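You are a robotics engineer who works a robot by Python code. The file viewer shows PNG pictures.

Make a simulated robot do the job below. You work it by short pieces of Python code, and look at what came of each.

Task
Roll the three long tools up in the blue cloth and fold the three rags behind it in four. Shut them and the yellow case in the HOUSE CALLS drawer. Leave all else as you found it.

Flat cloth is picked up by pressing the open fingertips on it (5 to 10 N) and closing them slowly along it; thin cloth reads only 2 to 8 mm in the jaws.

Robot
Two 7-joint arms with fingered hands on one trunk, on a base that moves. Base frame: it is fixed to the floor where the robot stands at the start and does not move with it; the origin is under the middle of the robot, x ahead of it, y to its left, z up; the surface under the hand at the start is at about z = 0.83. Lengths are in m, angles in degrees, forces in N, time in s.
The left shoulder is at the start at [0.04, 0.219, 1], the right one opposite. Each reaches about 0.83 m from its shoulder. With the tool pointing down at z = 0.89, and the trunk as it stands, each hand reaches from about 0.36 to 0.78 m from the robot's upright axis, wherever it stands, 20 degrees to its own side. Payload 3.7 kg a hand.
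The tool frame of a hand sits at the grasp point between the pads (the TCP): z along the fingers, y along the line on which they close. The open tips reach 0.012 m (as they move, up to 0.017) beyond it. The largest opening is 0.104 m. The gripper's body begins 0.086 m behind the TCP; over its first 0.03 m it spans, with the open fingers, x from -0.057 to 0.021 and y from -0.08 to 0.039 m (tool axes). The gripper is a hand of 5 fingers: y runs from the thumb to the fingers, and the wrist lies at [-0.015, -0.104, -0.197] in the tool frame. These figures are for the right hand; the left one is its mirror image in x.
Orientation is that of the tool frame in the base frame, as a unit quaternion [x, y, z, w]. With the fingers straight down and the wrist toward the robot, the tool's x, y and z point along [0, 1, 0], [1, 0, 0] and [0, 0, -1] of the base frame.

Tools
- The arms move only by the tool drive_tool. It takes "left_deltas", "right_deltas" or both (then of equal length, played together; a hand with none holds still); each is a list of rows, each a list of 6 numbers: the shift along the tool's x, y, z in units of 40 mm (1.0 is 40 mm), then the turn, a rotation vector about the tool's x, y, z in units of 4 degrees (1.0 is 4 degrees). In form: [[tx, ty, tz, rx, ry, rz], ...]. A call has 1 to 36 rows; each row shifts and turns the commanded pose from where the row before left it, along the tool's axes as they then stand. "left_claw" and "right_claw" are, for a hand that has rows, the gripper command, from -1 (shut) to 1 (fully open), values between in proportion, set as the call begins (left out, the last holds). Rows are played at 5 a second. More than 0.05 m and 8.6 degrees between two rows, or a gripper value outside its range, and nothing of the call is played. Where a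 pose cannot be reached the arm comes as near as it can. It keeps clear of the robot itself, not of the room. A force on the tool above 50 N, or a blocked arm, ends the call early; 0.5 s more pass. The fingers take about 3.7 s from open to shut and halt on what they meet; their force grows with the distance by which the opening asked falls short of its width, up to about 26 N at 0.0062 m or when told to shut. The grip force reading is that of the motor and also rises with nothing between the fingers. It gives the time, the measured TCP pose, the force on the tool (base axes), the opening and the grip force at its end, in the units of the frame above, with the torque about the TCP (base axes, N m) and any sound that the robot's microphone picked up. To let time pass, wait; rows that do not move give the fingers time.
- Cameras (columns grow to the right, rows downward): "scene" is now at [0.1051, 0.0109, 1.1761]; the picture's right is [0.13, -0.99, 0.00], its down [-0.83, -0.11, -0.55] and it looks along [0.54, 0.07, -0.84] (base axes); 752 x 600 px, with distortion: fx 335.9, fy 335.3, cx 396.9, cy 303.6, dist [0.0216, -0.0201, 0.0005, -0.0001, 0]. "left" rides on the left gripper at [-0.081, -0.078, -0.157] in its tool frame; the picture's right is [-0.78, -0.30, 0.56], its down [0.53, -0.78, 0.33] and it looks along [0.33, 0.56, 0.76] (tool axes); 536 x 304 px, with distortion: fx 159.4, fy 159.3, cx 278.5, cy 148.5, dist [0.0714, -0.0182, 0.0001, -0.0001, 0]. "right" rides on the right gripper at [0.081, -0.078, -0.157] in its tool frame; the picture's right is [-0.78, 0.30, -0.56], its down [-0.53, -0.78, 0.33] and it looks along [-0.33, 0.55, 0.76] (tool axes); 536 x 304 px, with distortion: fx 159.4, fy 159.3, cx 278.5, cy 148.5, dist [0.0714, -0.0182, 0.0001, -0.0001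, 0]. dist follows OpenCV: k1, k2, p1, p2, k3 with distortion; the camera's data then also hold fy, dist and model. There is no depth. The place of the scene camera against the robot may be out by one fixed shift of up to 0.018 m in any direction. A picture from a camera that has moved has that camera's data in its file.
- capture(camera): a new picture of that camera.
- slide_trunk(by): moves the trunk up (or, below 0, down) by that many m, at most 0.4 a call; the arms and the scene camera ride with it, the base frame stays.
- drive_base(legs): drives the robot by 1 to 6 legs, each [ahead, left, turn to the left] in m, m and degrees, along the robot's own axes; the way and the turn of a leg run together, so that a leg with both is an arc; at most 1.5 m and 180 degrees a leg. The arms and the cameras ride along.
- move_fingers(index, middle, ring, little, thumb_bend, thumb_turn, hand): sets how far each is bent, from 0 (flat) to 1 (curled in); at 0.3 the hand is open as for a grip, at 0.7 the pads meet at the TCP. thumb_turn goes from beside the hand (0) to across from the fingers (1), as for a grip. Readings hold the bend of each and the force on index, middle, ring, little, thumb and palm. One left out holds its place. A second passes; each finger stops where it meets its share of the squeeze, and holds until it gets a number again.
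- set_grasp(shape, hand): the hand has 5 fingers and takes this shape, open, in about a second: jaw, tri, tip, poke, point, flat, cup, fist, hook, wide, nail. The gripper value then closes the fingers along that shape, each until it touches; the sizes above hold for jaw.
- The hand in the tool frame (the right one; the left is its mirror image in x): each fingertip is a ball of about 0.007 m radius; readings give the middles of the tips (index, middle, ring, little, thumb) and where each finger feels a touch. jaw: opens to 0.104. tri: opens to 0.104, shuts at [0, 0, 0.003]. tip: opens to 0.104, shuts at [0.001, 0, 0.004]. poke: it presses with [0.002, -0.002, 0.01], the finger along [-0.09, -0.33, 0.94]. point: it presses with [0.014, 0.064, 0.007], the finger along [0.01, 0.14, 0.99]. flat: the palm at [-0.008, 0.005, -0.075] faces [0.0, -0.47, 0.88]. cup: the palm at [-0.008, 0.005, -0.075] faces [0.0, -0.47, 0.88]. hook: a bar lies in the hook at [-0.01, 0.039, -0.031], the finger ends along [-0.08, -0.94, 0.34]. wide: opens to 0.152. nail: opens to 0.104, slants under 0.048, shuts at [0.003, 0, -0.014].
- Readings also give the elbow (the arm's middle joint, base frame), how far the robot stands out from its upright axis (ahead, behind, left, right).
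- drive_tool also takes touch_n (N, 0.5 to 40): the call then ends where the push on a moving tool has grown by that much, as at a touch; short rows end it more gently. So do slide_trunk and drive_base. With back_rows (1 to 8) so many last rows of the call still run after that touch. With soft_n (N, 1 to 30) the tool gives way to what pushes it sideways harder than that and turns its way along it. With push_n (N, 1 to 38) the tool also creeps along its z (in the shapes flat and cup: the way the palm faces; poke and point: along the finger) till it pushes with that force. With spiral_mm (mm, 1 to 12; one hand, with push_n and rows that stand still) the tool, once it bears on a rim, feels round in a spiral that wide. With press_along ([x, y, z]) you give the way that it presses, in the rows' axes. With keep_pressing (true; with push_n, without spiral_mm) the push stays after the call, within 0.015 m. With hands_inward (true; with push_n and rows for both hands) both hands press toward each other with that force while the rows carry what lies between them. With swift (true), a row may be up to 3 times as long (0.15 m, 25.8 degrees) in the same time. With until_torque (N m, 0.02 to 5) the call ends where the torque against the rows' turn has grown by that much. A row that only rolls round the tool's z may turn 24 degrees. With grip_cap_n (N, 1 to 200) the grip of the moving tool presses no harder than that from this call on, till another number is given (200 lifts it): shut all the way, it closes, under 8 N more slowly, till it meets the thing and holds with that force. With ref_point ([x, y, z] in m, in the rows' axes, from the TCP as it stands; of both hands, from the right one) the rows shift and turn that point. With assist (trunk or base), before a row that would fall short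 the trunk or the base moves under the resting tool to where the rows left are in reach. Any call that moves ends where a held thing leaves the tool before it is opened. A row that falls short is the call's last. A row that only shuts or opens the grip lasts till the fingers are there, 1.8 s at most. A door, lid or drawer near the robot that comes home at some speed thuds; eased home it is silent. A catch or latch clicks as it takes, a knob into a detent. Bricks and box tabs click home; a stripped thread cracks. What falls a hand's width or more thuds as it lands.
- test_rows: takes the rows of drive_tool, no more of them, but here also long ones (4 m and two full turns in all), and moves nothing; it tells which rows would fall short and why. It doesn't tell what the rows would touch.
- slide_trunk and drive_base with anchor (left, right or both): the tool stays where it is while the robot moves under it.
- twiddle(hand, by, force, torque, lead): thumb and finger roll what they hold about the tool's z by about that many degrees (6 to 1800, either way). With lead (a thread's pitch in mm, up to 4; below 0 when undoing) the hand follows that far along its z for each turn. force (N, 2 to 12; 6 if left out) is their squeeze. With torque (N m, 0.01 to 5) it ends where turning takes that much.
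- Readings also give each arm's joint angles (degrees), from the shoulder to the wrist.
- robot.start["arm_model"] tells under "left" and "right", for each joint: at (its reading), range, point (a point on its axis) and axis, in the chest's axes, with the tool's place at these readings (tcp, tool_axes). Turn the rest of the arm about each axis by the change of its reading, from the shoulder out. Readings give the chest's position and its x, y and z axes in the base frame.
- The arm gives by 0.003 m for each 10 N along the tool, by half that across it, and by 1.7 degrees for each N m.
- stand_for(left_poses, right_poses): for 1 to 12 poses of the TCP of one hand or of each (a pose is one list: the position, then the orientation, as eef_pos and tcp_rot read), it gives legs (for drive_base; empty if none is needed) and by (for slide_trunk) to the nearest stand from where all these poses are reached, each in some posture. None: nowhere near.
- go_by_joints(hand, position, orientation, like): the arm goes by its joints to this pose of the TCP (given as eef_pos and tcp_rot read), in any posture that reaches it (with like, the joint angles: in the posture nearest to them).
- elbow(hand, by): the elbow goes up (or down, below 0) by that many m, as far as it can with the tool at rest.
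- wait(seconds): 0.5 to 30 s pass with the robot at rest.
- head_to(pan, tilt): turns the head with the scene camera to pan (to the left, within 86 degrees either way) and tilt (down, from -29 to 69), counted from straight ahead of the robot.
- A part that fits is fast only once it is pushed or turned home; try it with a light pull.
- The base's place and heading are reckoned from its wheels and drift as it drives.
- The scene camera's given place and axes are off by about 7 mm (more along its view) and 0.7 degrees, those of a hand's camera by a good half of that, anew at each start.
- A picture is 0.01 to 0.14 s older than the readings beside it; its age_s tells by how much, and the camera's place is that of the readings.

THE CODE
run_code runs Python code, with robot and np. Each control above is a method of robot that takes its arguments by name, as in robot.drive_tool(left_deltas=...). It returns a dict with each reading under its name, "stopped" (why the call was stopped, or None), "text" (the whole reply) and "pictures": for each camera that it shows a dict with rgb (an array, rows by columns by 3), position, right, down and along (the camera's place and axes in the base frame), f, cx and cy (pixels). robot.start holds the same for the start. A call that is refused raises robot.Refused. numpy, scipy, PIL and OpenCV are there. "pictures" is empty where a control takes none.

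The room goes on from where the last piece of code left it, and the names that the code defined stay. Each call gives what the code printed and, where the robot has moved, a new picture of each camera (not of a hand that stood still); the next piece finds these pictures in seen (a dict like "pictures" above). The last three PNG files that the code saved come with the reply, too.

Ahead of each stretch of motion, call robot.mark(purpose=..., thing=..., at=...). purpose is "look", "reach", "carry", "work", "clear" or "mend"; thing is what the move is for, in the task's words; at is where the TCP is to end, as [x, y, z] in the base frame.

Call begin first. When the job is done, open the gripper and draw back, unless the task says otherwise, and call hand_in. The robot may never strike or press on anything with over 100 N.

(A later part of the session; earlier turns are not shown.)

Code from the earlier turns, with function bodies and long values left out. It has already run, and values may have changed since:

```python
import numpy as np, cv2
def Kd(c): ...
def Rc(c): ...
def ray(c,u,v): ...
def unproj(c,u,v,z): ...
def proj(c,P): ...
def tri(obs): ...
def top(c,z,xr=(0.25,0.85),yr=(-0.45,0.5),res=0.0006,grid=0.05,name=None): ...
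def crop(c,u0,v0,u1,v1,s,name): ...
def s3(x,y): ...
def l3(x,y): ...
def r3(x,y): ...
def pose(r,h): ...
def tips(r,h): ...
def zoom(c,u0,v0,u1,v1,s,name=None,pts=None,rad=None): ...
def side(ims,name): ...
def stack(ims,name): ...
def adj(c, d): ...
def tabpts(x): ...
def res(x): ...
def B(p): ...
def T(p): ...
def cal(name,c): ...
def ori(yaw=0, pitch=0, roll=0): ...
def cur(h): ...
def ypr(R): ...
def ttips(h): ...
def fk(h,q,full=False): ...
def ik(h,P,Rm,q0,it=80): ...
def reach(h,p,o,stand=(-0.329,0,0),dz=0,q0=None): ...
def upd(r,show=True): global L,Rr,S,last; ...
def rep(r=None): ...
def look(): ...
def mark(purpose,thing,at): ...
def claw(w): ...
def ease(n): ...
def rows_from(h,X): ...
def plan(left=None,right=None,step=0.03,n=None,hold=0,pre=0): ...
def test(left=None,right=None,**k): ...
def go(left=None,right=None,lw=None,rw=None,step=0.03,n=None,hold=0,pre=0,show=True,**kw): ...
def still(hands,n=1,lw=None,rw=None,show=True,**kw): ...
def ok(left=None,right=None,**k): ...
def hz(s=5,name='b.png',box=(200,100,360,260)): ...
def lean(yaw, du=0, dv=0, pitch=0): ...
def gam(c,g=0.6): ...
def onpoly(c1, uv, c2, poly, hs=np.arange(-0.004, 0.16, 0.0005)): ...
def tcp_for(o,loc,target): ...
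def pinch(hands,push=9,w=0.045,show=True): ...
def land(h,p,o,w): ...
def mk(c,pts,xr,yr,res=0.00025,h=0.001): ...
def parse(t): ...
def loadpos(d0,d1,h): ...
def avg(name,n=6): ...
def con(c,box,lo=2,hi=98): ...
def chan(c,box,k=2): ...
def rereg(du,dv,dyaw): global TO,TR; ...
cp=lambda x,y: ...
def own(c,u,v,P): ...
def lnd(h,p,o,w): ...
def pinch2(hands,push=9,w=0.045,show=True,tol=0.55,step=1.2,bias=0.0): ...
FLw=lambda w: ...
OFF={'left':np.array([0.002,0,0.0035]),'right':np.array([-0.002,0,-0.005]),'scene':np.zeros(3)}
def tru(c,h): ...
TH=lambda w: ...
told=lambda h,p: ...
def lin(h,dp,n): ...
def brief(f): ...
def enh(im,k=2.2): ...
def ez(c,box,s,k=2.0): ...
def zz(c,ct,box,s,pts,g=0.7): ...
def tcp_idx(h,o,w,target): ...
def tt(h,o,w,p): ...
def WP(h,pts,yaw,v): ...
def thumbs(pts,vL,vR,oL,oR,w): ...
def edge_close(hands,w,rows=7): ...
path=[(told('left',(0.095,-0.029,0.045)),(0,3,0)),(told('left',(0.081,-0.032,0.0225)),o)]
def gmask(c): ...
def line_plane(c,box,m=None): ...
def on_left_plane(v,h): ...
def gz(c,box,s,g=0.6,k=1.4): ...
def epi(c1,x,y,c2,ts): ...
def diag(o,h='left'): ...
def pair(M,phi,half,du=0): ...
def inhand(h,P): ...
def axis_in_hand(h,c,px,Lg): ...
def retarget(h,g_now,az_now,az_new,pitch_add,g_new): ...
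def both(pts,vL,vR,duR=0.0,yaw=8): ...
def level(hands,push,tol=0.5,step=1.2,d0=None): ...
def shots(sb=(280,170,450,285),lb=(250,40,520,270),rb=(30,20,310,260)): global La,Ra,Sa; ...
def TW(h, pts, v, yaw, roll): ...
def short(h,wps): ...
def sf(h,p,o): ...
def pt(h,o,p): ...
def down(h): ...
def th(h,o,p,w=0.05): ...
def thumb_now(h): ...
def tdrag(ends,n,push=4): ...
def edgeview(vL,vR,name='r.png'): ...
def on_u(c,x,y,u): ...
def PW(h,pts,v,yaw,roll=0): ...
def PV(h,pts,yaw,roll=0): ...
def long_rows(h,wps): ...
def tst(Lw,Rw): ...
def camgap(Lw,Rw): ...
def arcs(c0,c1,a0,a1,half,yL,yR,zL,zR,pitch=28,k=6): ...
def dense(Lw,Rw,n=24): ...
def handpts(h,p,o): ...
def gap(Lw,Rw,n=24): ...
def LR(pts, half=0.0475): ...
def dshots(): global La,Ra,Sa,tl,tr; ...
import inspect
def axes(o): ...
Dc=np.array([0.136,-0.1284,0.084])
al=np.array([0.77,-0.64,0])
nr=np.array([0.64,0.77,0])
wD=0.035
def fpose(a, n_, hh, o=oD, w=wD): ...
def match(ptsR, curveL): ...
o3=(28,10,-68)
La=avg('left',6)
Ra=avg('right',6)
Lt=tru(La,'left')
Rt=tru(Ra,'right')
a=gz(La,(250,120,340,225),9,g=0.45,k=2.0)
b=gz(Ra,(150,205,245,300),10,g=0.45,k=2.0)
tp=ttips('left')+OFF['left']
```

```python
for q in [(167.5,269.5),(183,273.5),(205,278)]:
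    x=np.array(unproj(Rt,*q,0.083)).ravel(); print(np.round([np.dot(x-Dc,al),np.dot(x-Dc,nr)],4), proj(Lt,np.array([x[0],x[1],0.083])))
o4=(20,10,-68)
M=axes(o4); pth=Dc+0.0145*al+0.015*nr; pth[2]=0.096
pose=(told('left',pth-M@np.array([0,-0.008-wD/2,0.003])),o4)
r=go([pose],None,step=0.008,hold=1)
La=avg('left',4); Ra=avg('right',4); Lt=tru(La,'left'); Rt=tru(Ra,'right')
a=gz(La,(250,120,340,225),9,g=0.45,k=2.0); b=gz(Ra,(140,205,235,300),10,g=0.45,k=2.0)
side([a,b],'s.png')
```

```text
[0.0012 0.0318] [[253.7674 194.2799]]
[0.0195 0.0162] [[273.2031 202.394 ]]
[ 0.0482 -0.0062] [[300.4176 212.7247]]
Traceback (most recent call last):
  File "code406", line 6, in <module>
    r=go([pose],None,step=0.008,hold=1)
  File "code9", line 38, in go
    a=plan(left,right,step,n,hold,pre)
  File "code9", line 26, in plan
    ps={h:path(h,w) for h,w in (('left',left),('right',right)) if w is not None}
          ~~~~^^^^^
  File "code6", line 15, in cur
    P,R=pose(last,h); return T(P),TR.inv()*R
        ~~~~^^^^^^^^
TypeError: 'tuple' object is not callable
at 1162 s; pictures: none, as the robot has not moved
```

```python
from scipy.spatial.transform import Rotation as _Rot
poseD=pose
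def pose(r,h): return np.array(r[h+'_eef_pos'],float), _Rot.from_quat(r[h+'_tcp_rot'])
print(cur('left')[0], ypr(cur('left')[1]))
import types,dis
used={}
def names(co):
    s={i.argval for i in dis.get_instructions(co) if i.opname=='LOAD_GLOBAL'}
    for c in co.co_consts:
        if isinstance(c,types.CodeType): s|=names(c)
    return s
todo=['go','still','thumbs','edge_close','tdrag','arcs','LR','PW','PV','th','pt','tt','down','shots','dshots','top','look','gap','camgap','mark','cur','told','tri','zoom','side','unproj','proj','short','tst','rep','upd','ez','gz','avg','tru','ttips','thumb_now','rereg']
seen_=set()
while todo:
    n_=todo.pop()
    if n_ in seen_ or n_ not in globals(): continue
    seen_.add(n_); f=globals()[n_]
    if isinstance(f,types.FunctionType): todo+=list(names(f.__code__))
print(sorted((n_,type(globals()[n_]).__name__) for n_ in seen_))
```

```text
[ 0.1798 -0.1221  0.0887] [ 27.8  10.  -68.2]
[('B', 'function'), ('CAL', 'dict'), ('Image', 'module'), ('ImageDraw', 'module'), ('Kd', 'function'), ('LOG', 'list'), ('LR', 'function'), ('La', 'dict'), ('OFF', 'dict'), ('PT', 'dict'), ('PV', 'function'), ('PW', 'function'), ('PchipInterpolator', 'type'), ('R_DOWN', 'Rotation'), ('Ra', 'dict'), ('Rc', 'function'), ('Rot', 'type'), ('Sa', 'dict'), ('T', 'function'), ('TH', 'function'), ('TO', 'ndarray'), ('TR', 'Rotation'), ('_Rot', 'type'), ('adj', 'function'), ('arcs', 'function'), ('avg', 'function'), ('cal', 'function'), ('camgap', 'function'), ('claw', 'function'), ('cur', 'function'), ('cv2', 'module'), ('dense', 'function'), ('down', 'function'), ('dshots', 'function'), ('ease', 'function'), ('edge_close', 'function'), ('enh', 'function'), ('ez', 'function'), ('gam', 'function'), ('gap', 'function'), ('go', 'function'), ('gz', 'function'), ('handpts',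 'function'), ('last', 'dict'), ('long_rows', 'function'), ('look', 'function'), ('mark', 'function'), ('np', 'module'), ('ori', 'function'), ('path', 'function'), ('plan', 'function'), ('pose', 'function'), ('proj', 'function'), ('pt', 'function'), ('ray', 'function'), ('rep', 'function'), ('rereg', 'function'), ('robot', 'Robot'), ('rows_from', 'function'), ('short', 'function'), ('shots', 'function'), ('side', 'function'), ('st', 'dict'), ('still', 'function'), ('tcp_for', 'function'), ('tdrag', 'function'), ('th', 'function'), ('thumb_now', 'function'), ('thumbs', 'function'), ('tips', 'function'), ('tl', 'dict'), ('told', 'function'), ('top', 'function'), ('tr', 'dict'), ('tri', 'function'), ('tru', 'function'), ('tst', 'function'), ('tt', 'function'), ('ttips', 'function'), ('unproj', 'function'), ('upd', 'function'), ('ypr', 'function'), ('zoom', 'function')]
at 1162 s; pictures: none, as the robot has not moved
```

```python
r=go([poseD],None,step=0.008,hold=1)
La=avg('left',4); Ra=avg('right',4); Lt=tru(La,'left'); Rt=tru(Ra,'right')
a=gz(La,(250,120,340,225),9,g=0.45,k=2.0); b=gz(Ra,(140,205,235,300),10,g=0.45,k=2.0)
side([a,b],'s.png')
```

```text
t1163.7 L [ 0.1757 -0.1119  0.0957] [ 20.7   9.3 -67.9] F [-0.   0.8  0.1] w 0.0335 g 0.1 ff [0.1, 0.0, 0.0, 0.0, 0.1, 0.0] q [ 70  13 -82  84   0 -51 150]
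 t1163.7 R [ 0.2    -0.1299  0.3196] [ 9.4 24.9  0.1] F [-0.2 -0.6 -0.3] w 0.0 g 26.0 ff [0.0, 0.1, 0.1, 0.1, 0.0, 0.0] q [ 95  28 -58  79  49 -74  36]
   left joints allow a turn about the tool's z of : [50.0, -150.0]
at 1164 s; pictures: scene, left, s.png
```

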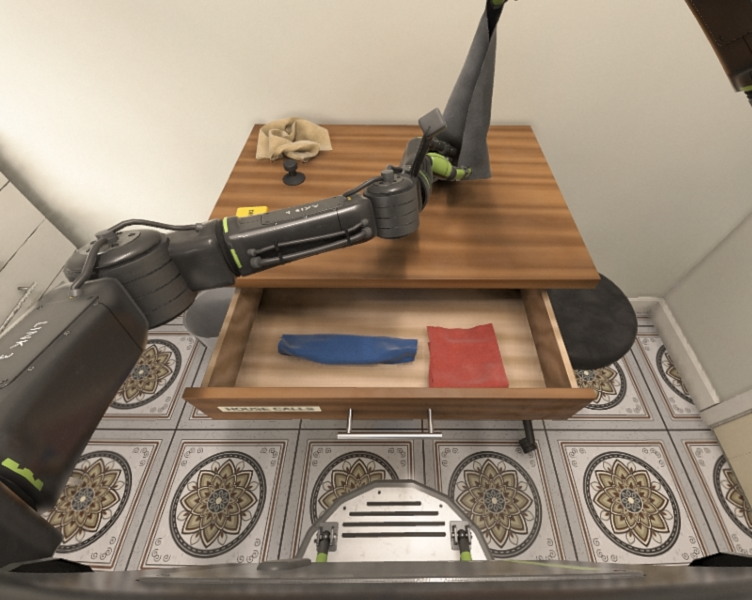

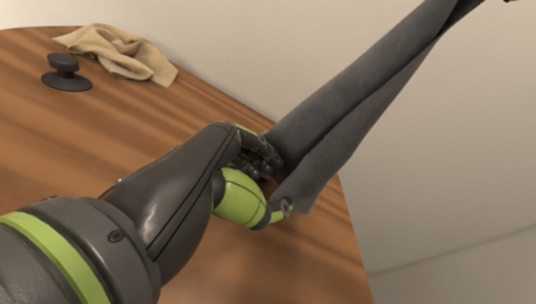

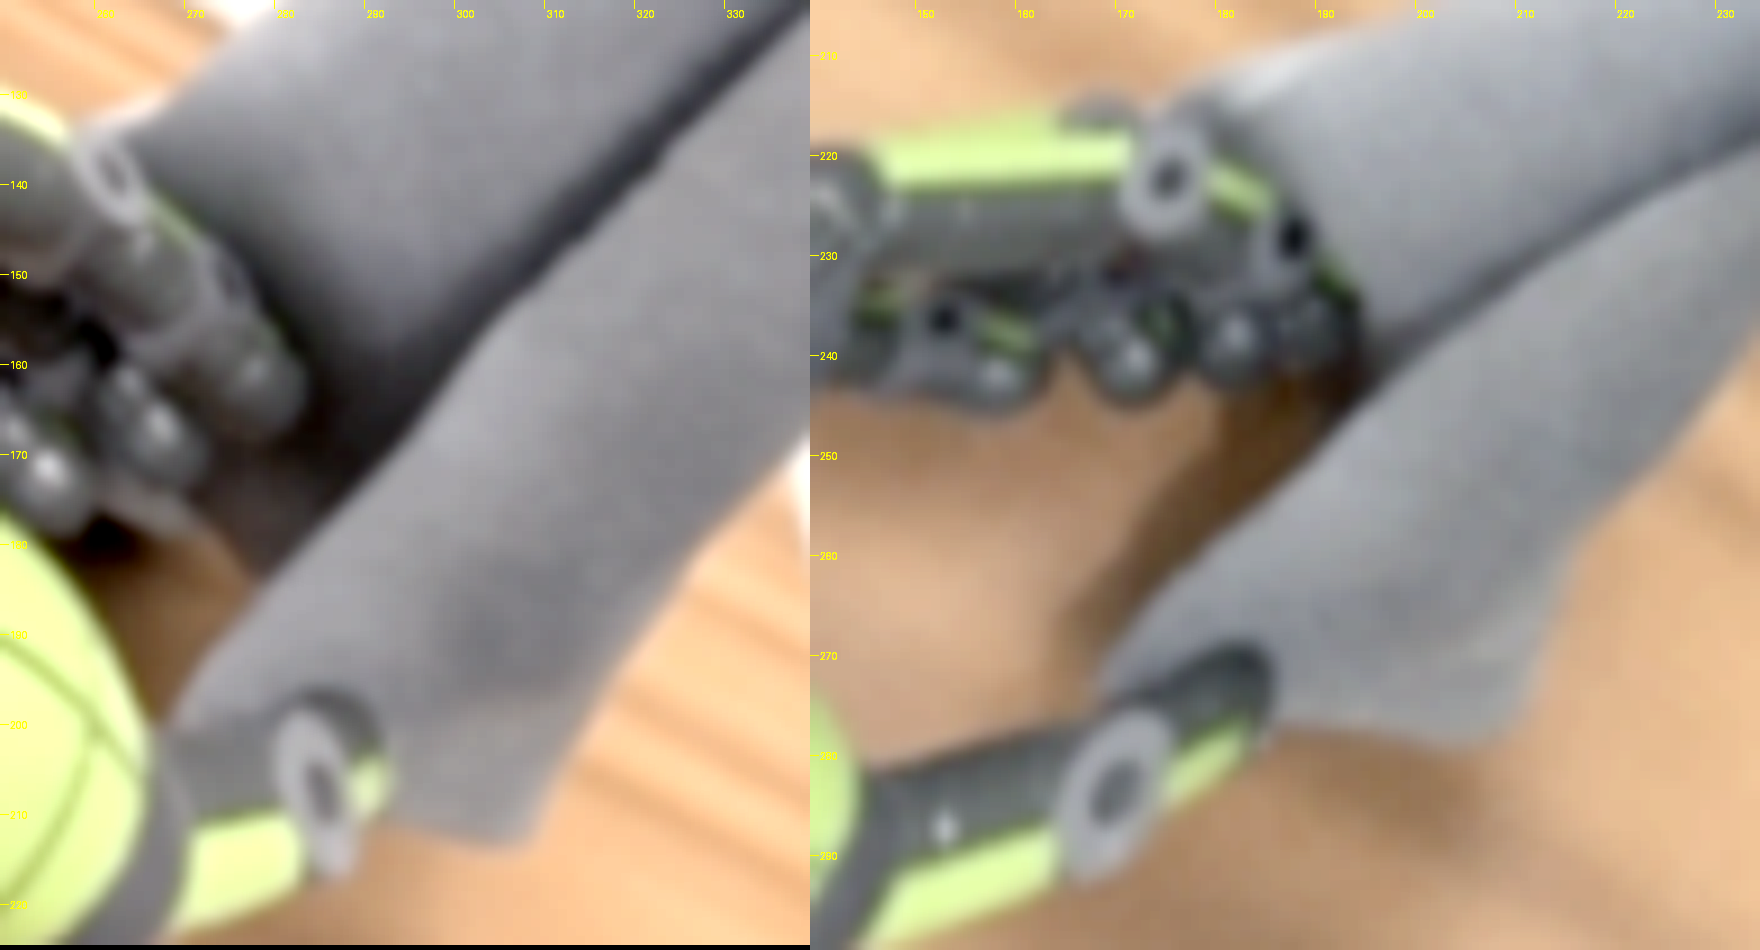

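```python
r=edge_close(['left'],wD,rows=7)
La=avg('left',4); Ra=avg('right',4); Lt=tru(La,'left'); Rt=tru(Ra,'right')
a=gz(La,(250,120,340,225),9,g=0.45,k=2.0); b=gz(Ra,(140,205,235,300),10,g=0.45,k=2.0)
side([a,b],'s.png')
print(np.linalg.norm(cur('left')[0]+OFF['left']-cur('right')[0]-OFF['right']))
```

```text
t1165.8 L [ 0.1647 -0.1174  0.0946] [ 20.7   9.3 -67.9] F [0.2 1.4 0.6] w 0.0 g 25.9 ff [0.1, 0.0, 0.0, 0.0, 0.0, 0.0] q [ 70  12 -84  86   0 -53 151]
 t1165.8 R [ 0.2    -0.1298  0.3194] [ 9.4 24.9  0.1] F [-0.3 -0.5 -0.9] w 0.0 g 25.8 ff [0.0, 0.0, 0.1, 0.1, 0.0, 0.0] q [ 95  28 -58  79  49 -74  36]
   left_mean force : [0.36, 1.33, 0.45]
   right_mean force : [-0.33, -0.5, -0.71]
   left joints allow a turn about the tool's z of : [60.0, -140.0]
0.21889829674407205
at 1166 s; pictures: scene, left, s.png
```

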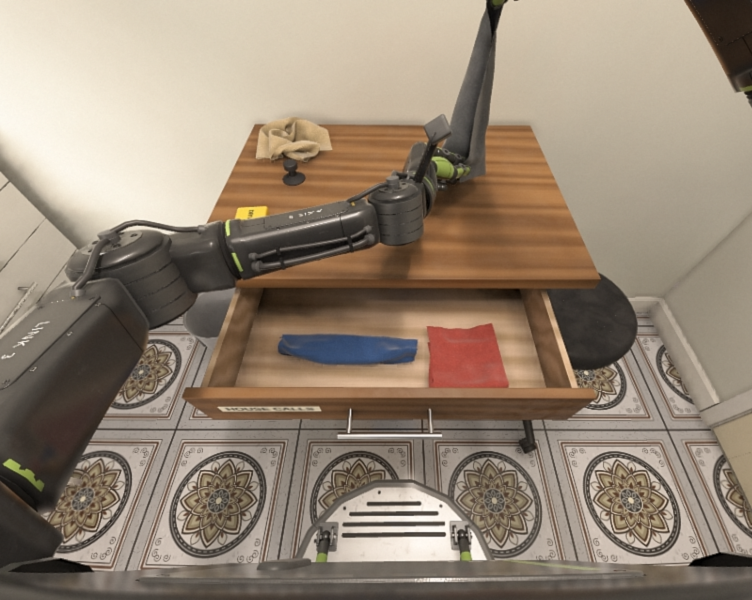

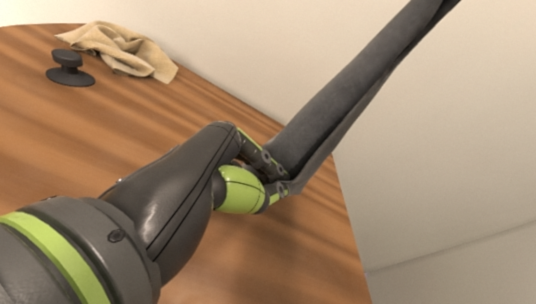

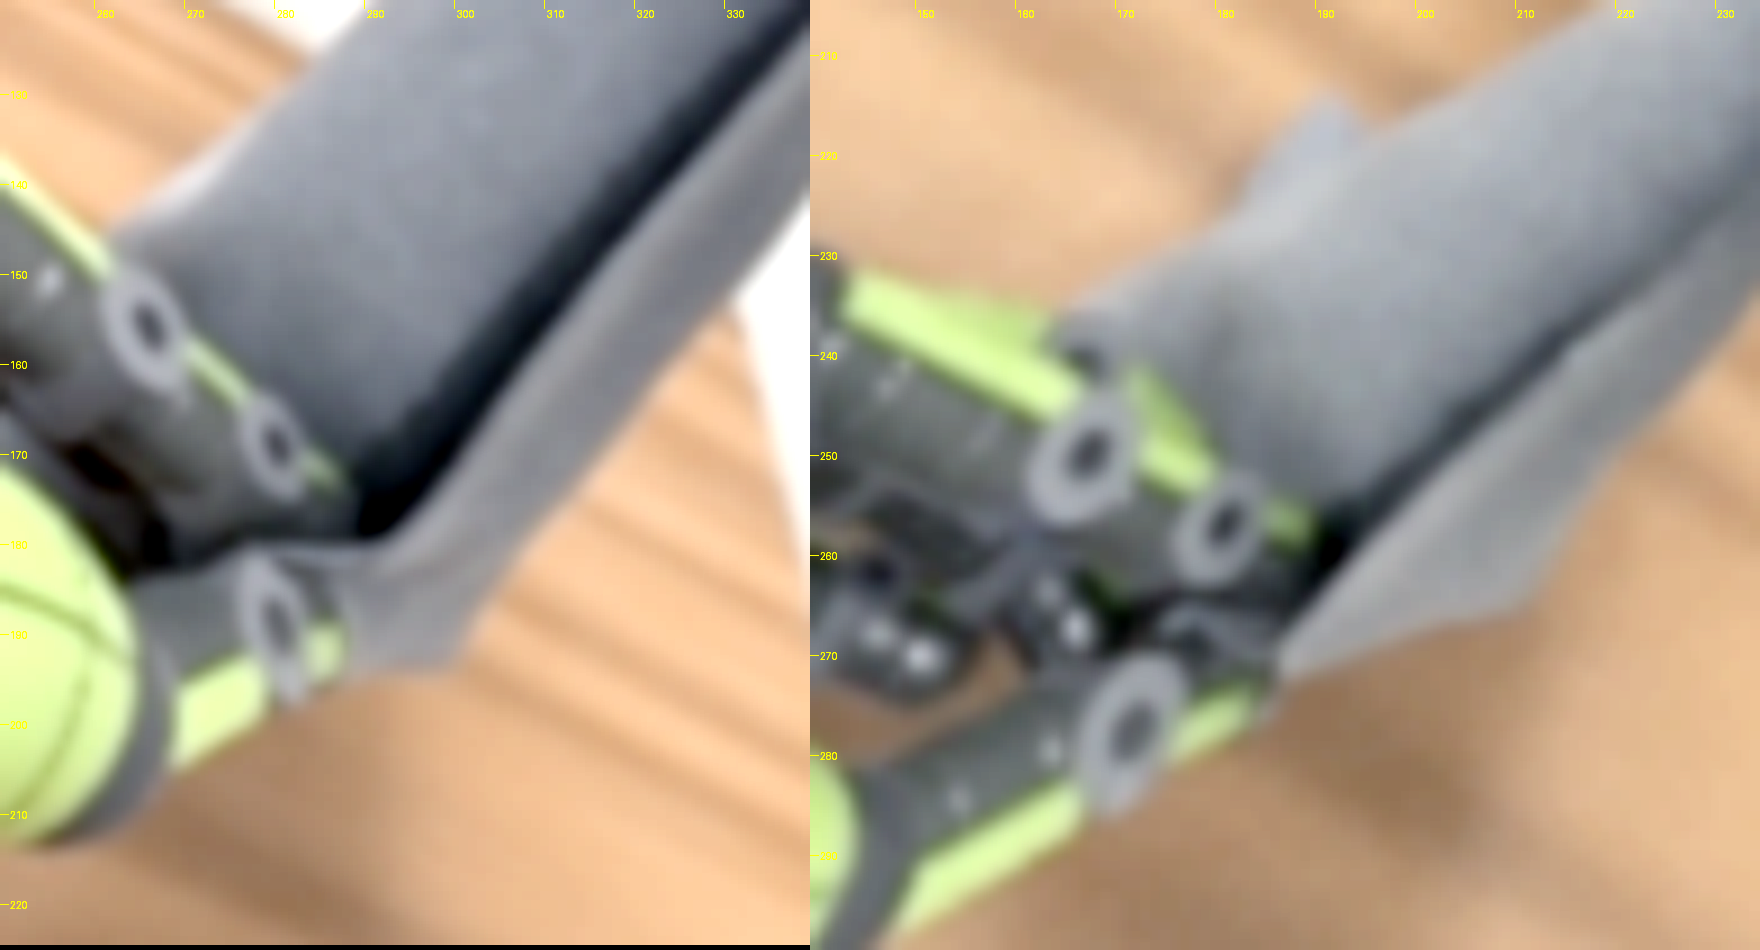

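```python
pL,_=cur('left'); pR,_=cur('right')
def both(ks):
    Lw=[];Rw=[]
    for s in ks:
        R_=pR+(np.array([0.25,-0.18,0.285])-pR)*s
        ang=np.radians(3+87*s); d=0.219-0.02*min(1,3*s)
        rel=np.array([-0.031*(1-s),np.sin(ang),-np.cos(ang)]); rel[1:]*=np.sqrt(d*d-rel[0]**2)
        L_=R_+OFF['right']+rel-OFF['left']
        Lw.append((L_,tuple(np.array([20.7,9.3,-68])*(1-s)+np.array([-9,20,-22])*s)))
        Rw.append((R_,tuple(np.array([9.4,25,0])*(1-s)+np.array([0,20,5])*s)))
    return Lw,Rw
Lw,Rw=both(np.linspace(0,1,9)[1:])
print(Lw[-1],gap(Lw,Rw)); print(tst(Lw,Rw))
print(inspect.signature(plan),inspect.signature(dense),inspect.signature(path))
```

```text
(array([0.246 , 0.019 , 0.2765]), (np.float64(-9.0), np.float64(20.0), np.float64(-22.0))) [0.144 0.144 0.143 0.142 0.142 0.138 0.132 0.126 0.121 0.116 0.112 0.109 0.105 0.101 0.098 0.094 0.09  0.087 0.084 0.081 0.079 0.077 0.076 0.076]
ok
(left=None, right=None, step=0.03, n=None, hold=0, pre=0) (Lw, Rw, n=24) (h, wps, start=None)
at 1166 s; pictures: scene
```

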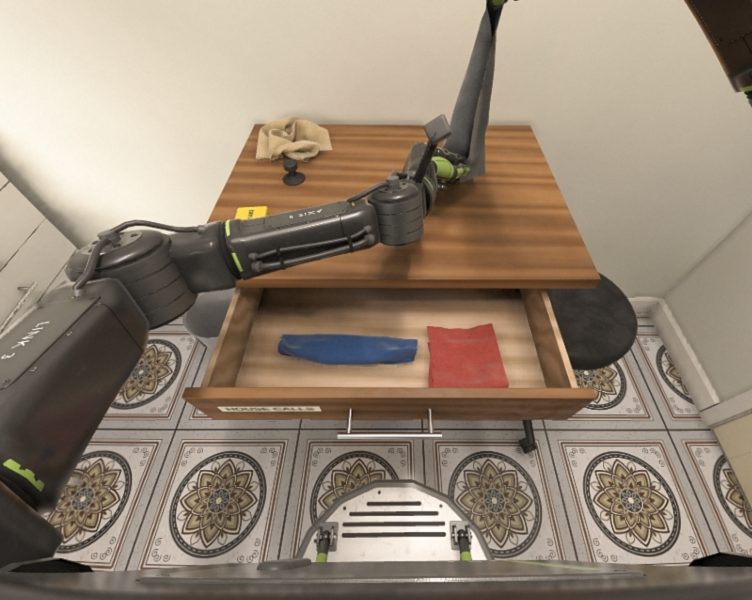

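```python
dd=dense(Lw,Rw)
print(type(dd),len(dd))
try:
    A_,B_=dd
    print(np.round([np.linalg.norm(a_[0]+OFF['left']-b_[0]-OFF['right']) for a_,b_ in zip(A_,B_)],3))
except Exception as ex: print(ex, dd[0])
print(camgap(Lw,Rw))
```

```text
<class 'tuple'> 2
[0.218 0.217 0.215 0.212 0.209 0.206 0.204 0.201 0.2   0.199 0.199 0.199 0.199 0.199 0.199 0.199 0.199 0.199 0.199 0.199 0.199 0.199 0.199 0.199]
[0.192, 0.176, 0.162, 0.153, 0.144, 0.134, 0.126, 0.12]
at 1166 s; pictures: none, as the robot has not moved
```

```python
mark('work','gray rag',(0.246,0.019,0.277))
r=go(Lw,Rw,step=0.022,hold=3)
Sa=avg('scene',4); La=avg('left',4); Ra=avg('right',4)
gz(Sa,(330,0,580,220),6,g=0.8,k=1.4).save('s.png')
a=gz(La,(250,120,536,304),3,g=0.6,k=1.5); b=gz(Ra,(20,120,306,304),3,g=0.6,k=1.5)
side([a,b],'r.png')
```

```text
t1170.3 L [0.2459 0.0187 0.2764] [ -9.1  20.3 -22.3] F [-0.1 -0.1 -0.2] w 0.0 g 25.8 ff [0.0, 0.0, 0.1, 0.0, 0.0, 0.1] q [110  17 -96  60  81 -43  55]
 t1170.3 R [ 0.2504 -0.1794  0.2853] [ 0.1 20.   4.7] F [-0.1  0.9  0.1] w 0.0 g 25.8 ff [0.0, 0.0, 0.0, 0.0, 0.1, 0.0] q [ 94  26 -60  64  49 -70  36]
   left_mean force : [-0.04, -0.22, -0.25]
   right_mean force : [0.07, 0.92, -0.04]
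   left joints allow a turn about the tool's z of : [50.0, -60.0]
   right joints allow a turn about the tool's z of : [70.0, -60.0]
at 1171 s; pictures: scene, right, left, s.png, r.png
```

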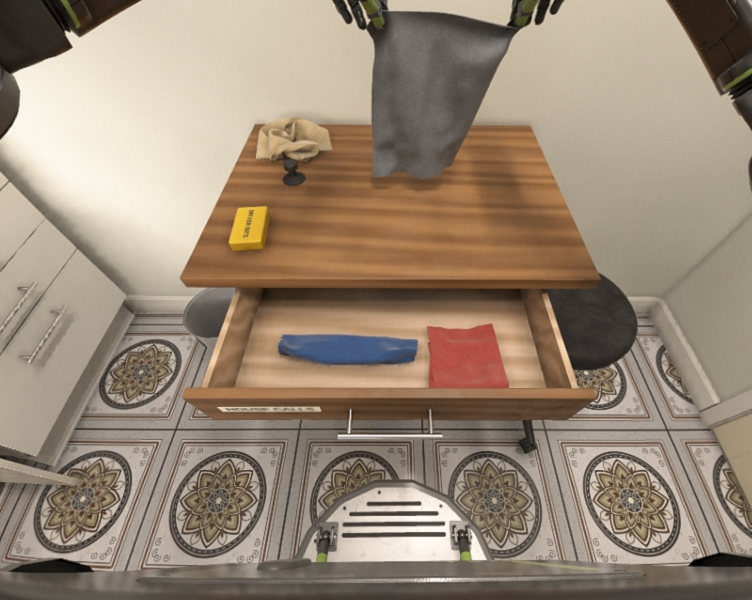

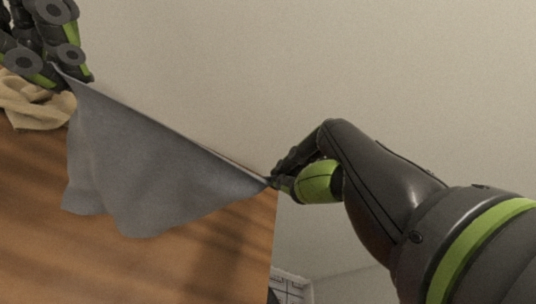

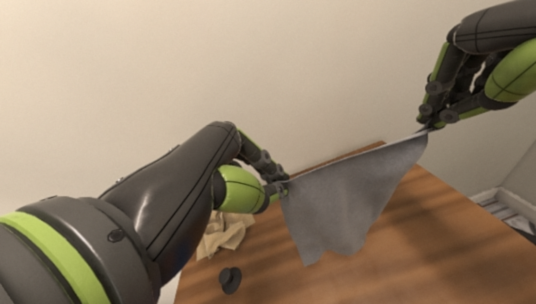

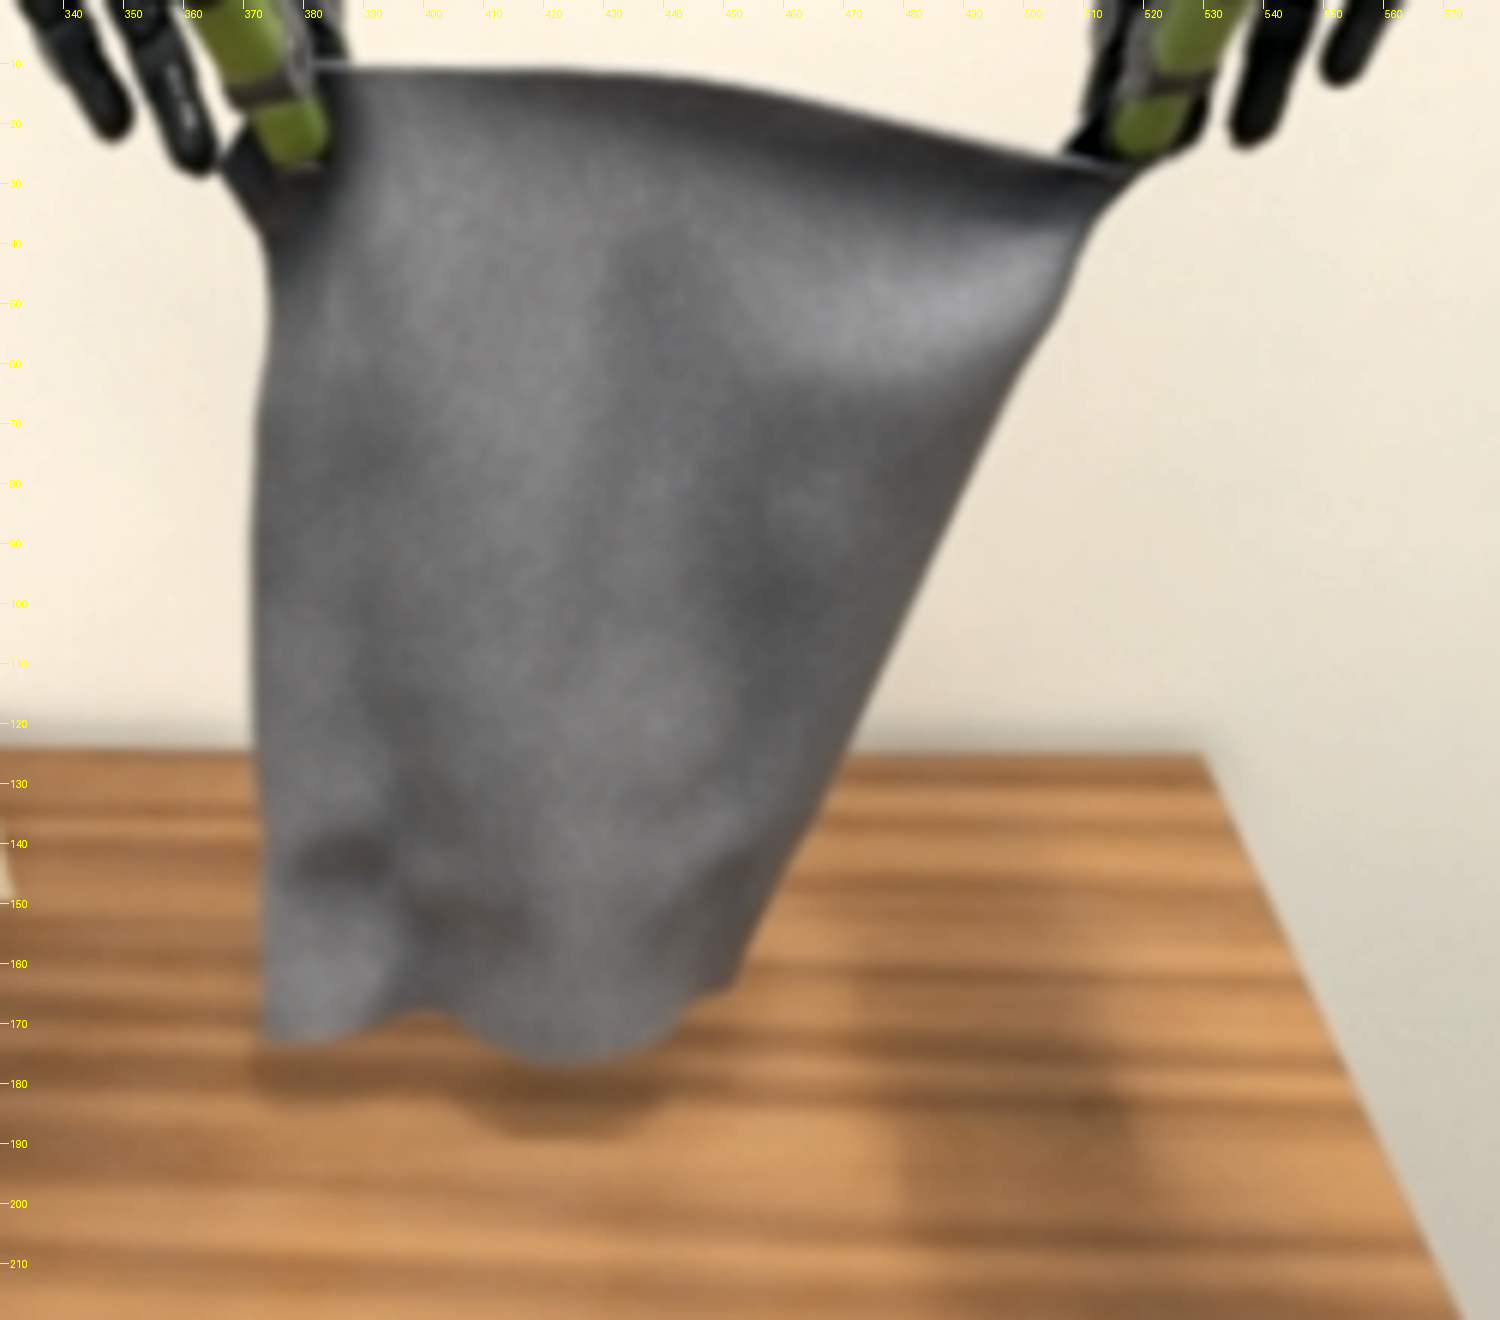

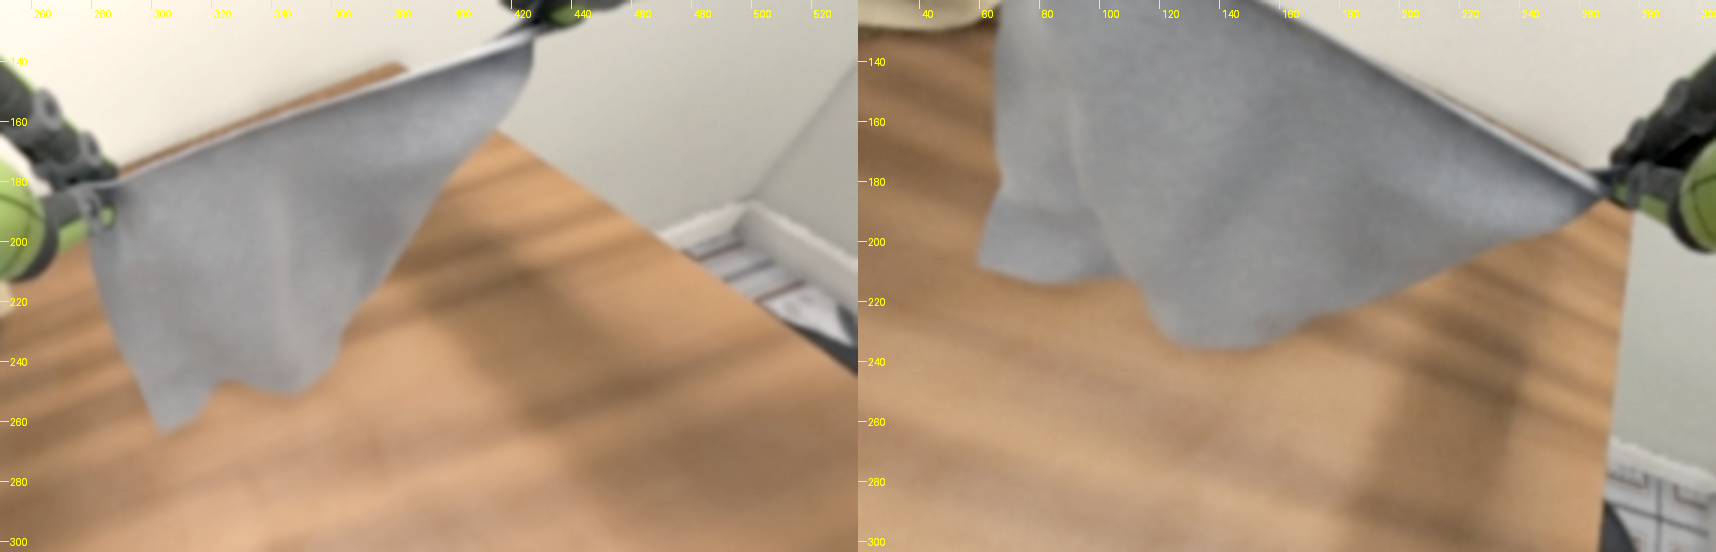

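```python
def hem(pts,vL=0.016,vR=-0.18,yL=-9,yR=0,rL=-22,rR=10):
    Lw=[(told('left',np.array([u,vL,h_])),(yL,p,rL)) for u,h_,p in pts]
    Rw=[(told('right',np.array([u,vR,h_])),(yR,p,rR)) for u,h_,p in pts]
    return Lw,Rw
Lw,Rw=hem([(0.235,0.25,22),(0.19,0.205,26),(0.14,0.16,30),(0.10,0.125,32)],vL=0.0165,vR=-0.1795)
print(gap(Lw,Rw).min(),tst(Lw,Rw))
mark('work','gray rag',tuple(Lw[-1][0]))
r=go(Lw,Rw,step=0.018,hold=1)
Sa=avg('scene',4); La=avg('left',4); Ra=avg('right',4)
gz(Sa,(330,100,580,270),6,g=0.8,k=1.4).save('s.png')
a=gz(La,(250,60,536,284),3,g=0.6,k=1.5); b=gz(Ra,(20,60,306,284),3,g=0.6,k=1.5)
side([a,b],'r.png')
```

```text
0.072 ok
 t1178.3 L [0.0978 0.0174 0.1215] [ -9.2  31.8 -21.6] F [-0.2  1.   0. ] w 0.0 g 26.0 ff [0.1, 0.0, 0.0, 0.0, 0.0, 0.0] q [  94   35 -102  115   15  -60  114]
 t1178.3 R [ 0.1024 -0.1781  0.1301] [-0.4 31.9 10.2] F [-0.2 -0.4 -0.2] w 0.0 g 25.7 ff [0.0, 0.0, 0.0, 0.0, 0.0, 0.0] q [ 62  51 -60 121  18 -69  75]
   left joints allow a turn about the tool's z of : [350.0, -110.0]
   right joints allow a turn about the tool's z of : [100.0, -50.0]
at 1179 s; pictures: scene, right, left, s.png, r.png
```

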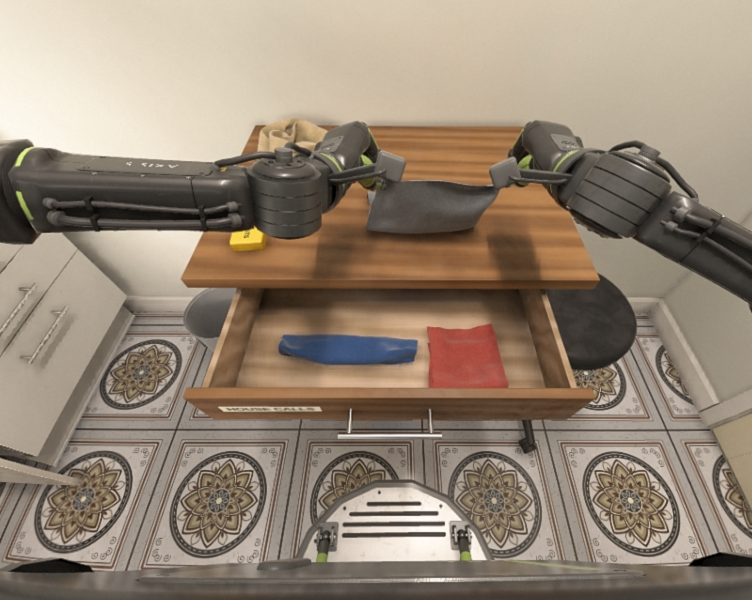

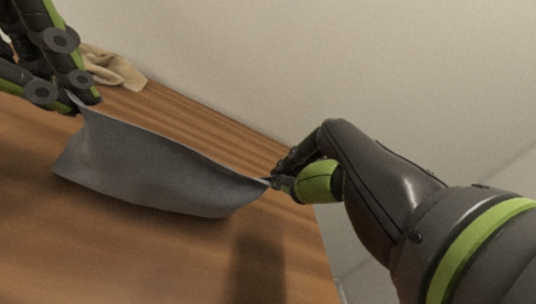

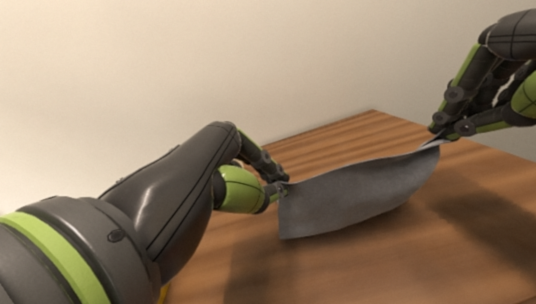

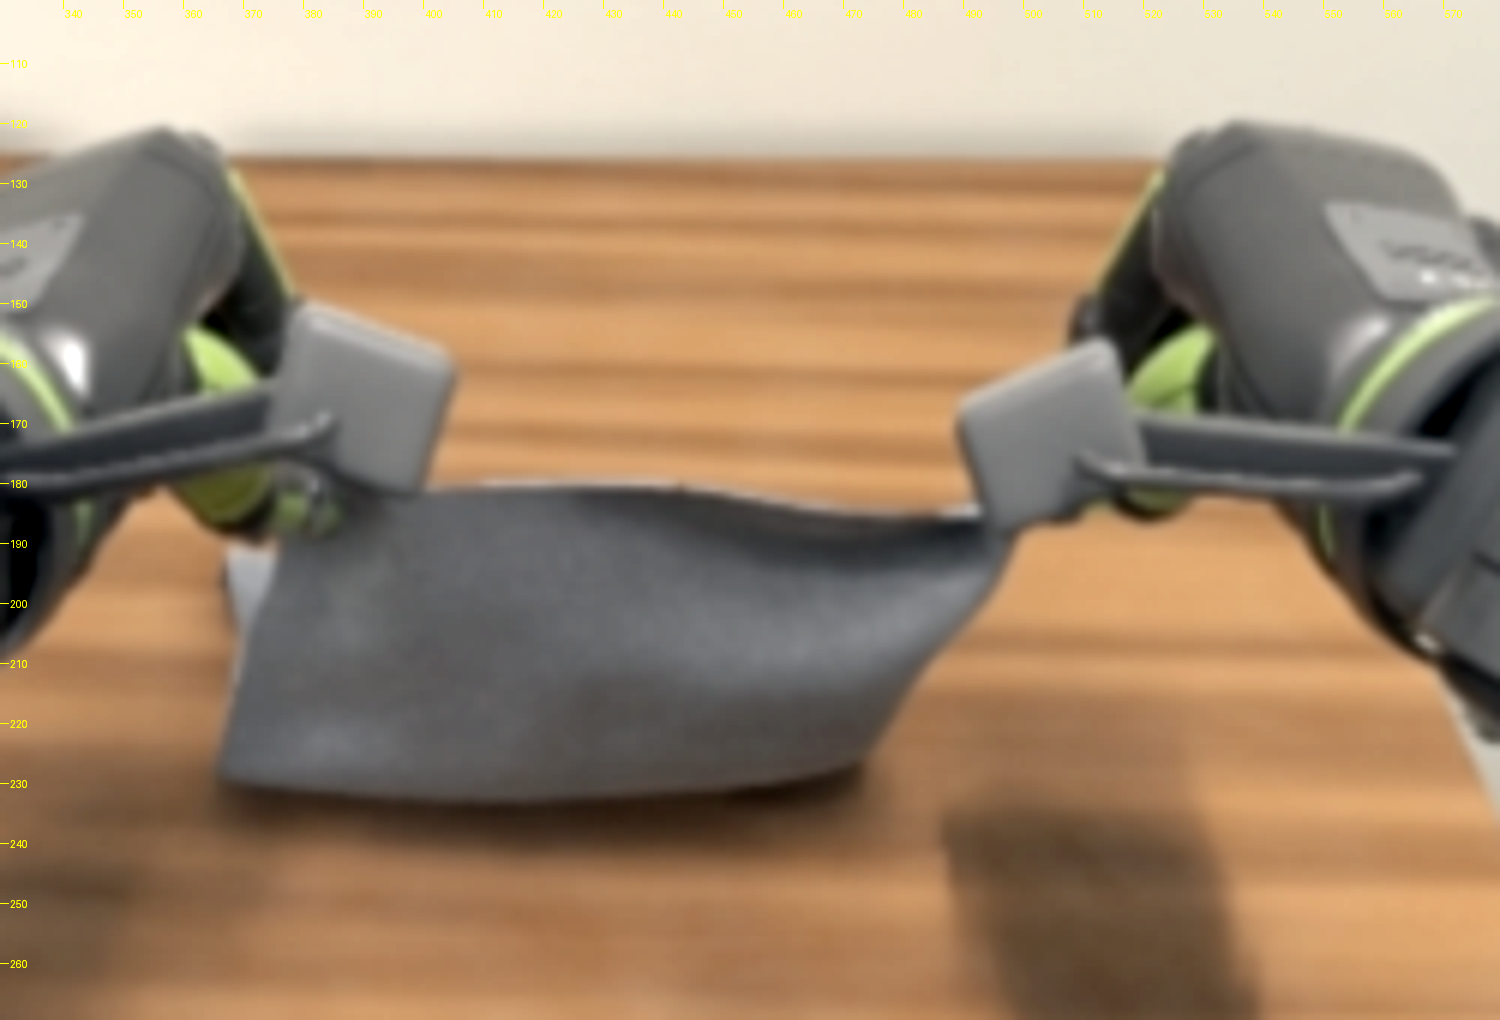

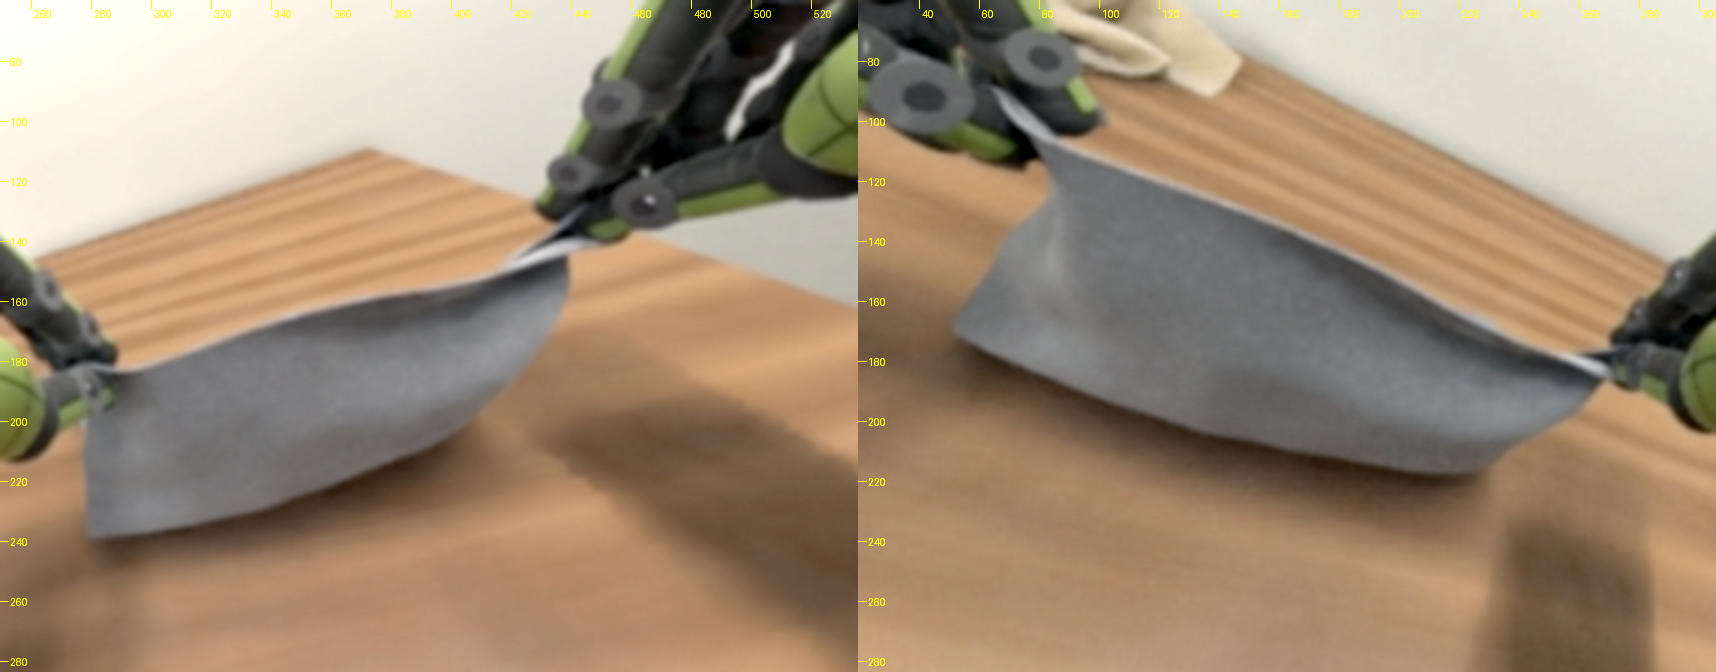

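```python
Lw,Rw=hem([(0.055,0.08,35),(0.015,0.042,38),(-0.004,0.024,40)],vL=0.0165,vR=-0.1795)
print(gap(Lw,Rw).min(),tst(Lw,Rw))
r=go(Lw,Rw,step=0.016,hold=1)
Sa=avg('scene',6); La=avg('left',4); Ra=avg('right',4)
a=top(Sa,0.002,(-0.06,0.32),(-0.27,0.12),res=0.0004,grid=0.05)
side([a,gz(Sa,(350,160,540,310),4,g=0.8,k=1.5)],'s.png')
a=gz(La,(250,60,536,284),3,g=0.6,k=1.5); b=gz(Ra,(20,20,306,244),3,g=0.6,k=1.5)
side([a,b],'r.png')
```

```text
0.062 ok
 t1181.7 L [-0.0063  0.0154  0.02  ] [ -8.8  40.1 -22.3] F [-0.1  1.1  0.3] w 0.0 g 25.8 ff [0.0, 0.0, 0.1, 0.0, 0.0, 0.0] q [  75   32 -113  128  -19  -86  128]
 t1181.7 R [-0.002  -0.179   0.0283] [ 0.1 40.1 10.2] F [-0.1 -0.4 -0.1] w 0.0 g 25.6 ff [0.0, 0.0, 0.0, 0.0, 0.0, 0.1] q [ 35  59 -67 136 -23 -70  95]
   left joints allow a turn about the tool's z of : [90.0, -70.0]
   right joints allow a turn about the tool's z of : [90.0, -70.0]
at 1182 s; pictures: scene, right, left, s.png, r.png
```

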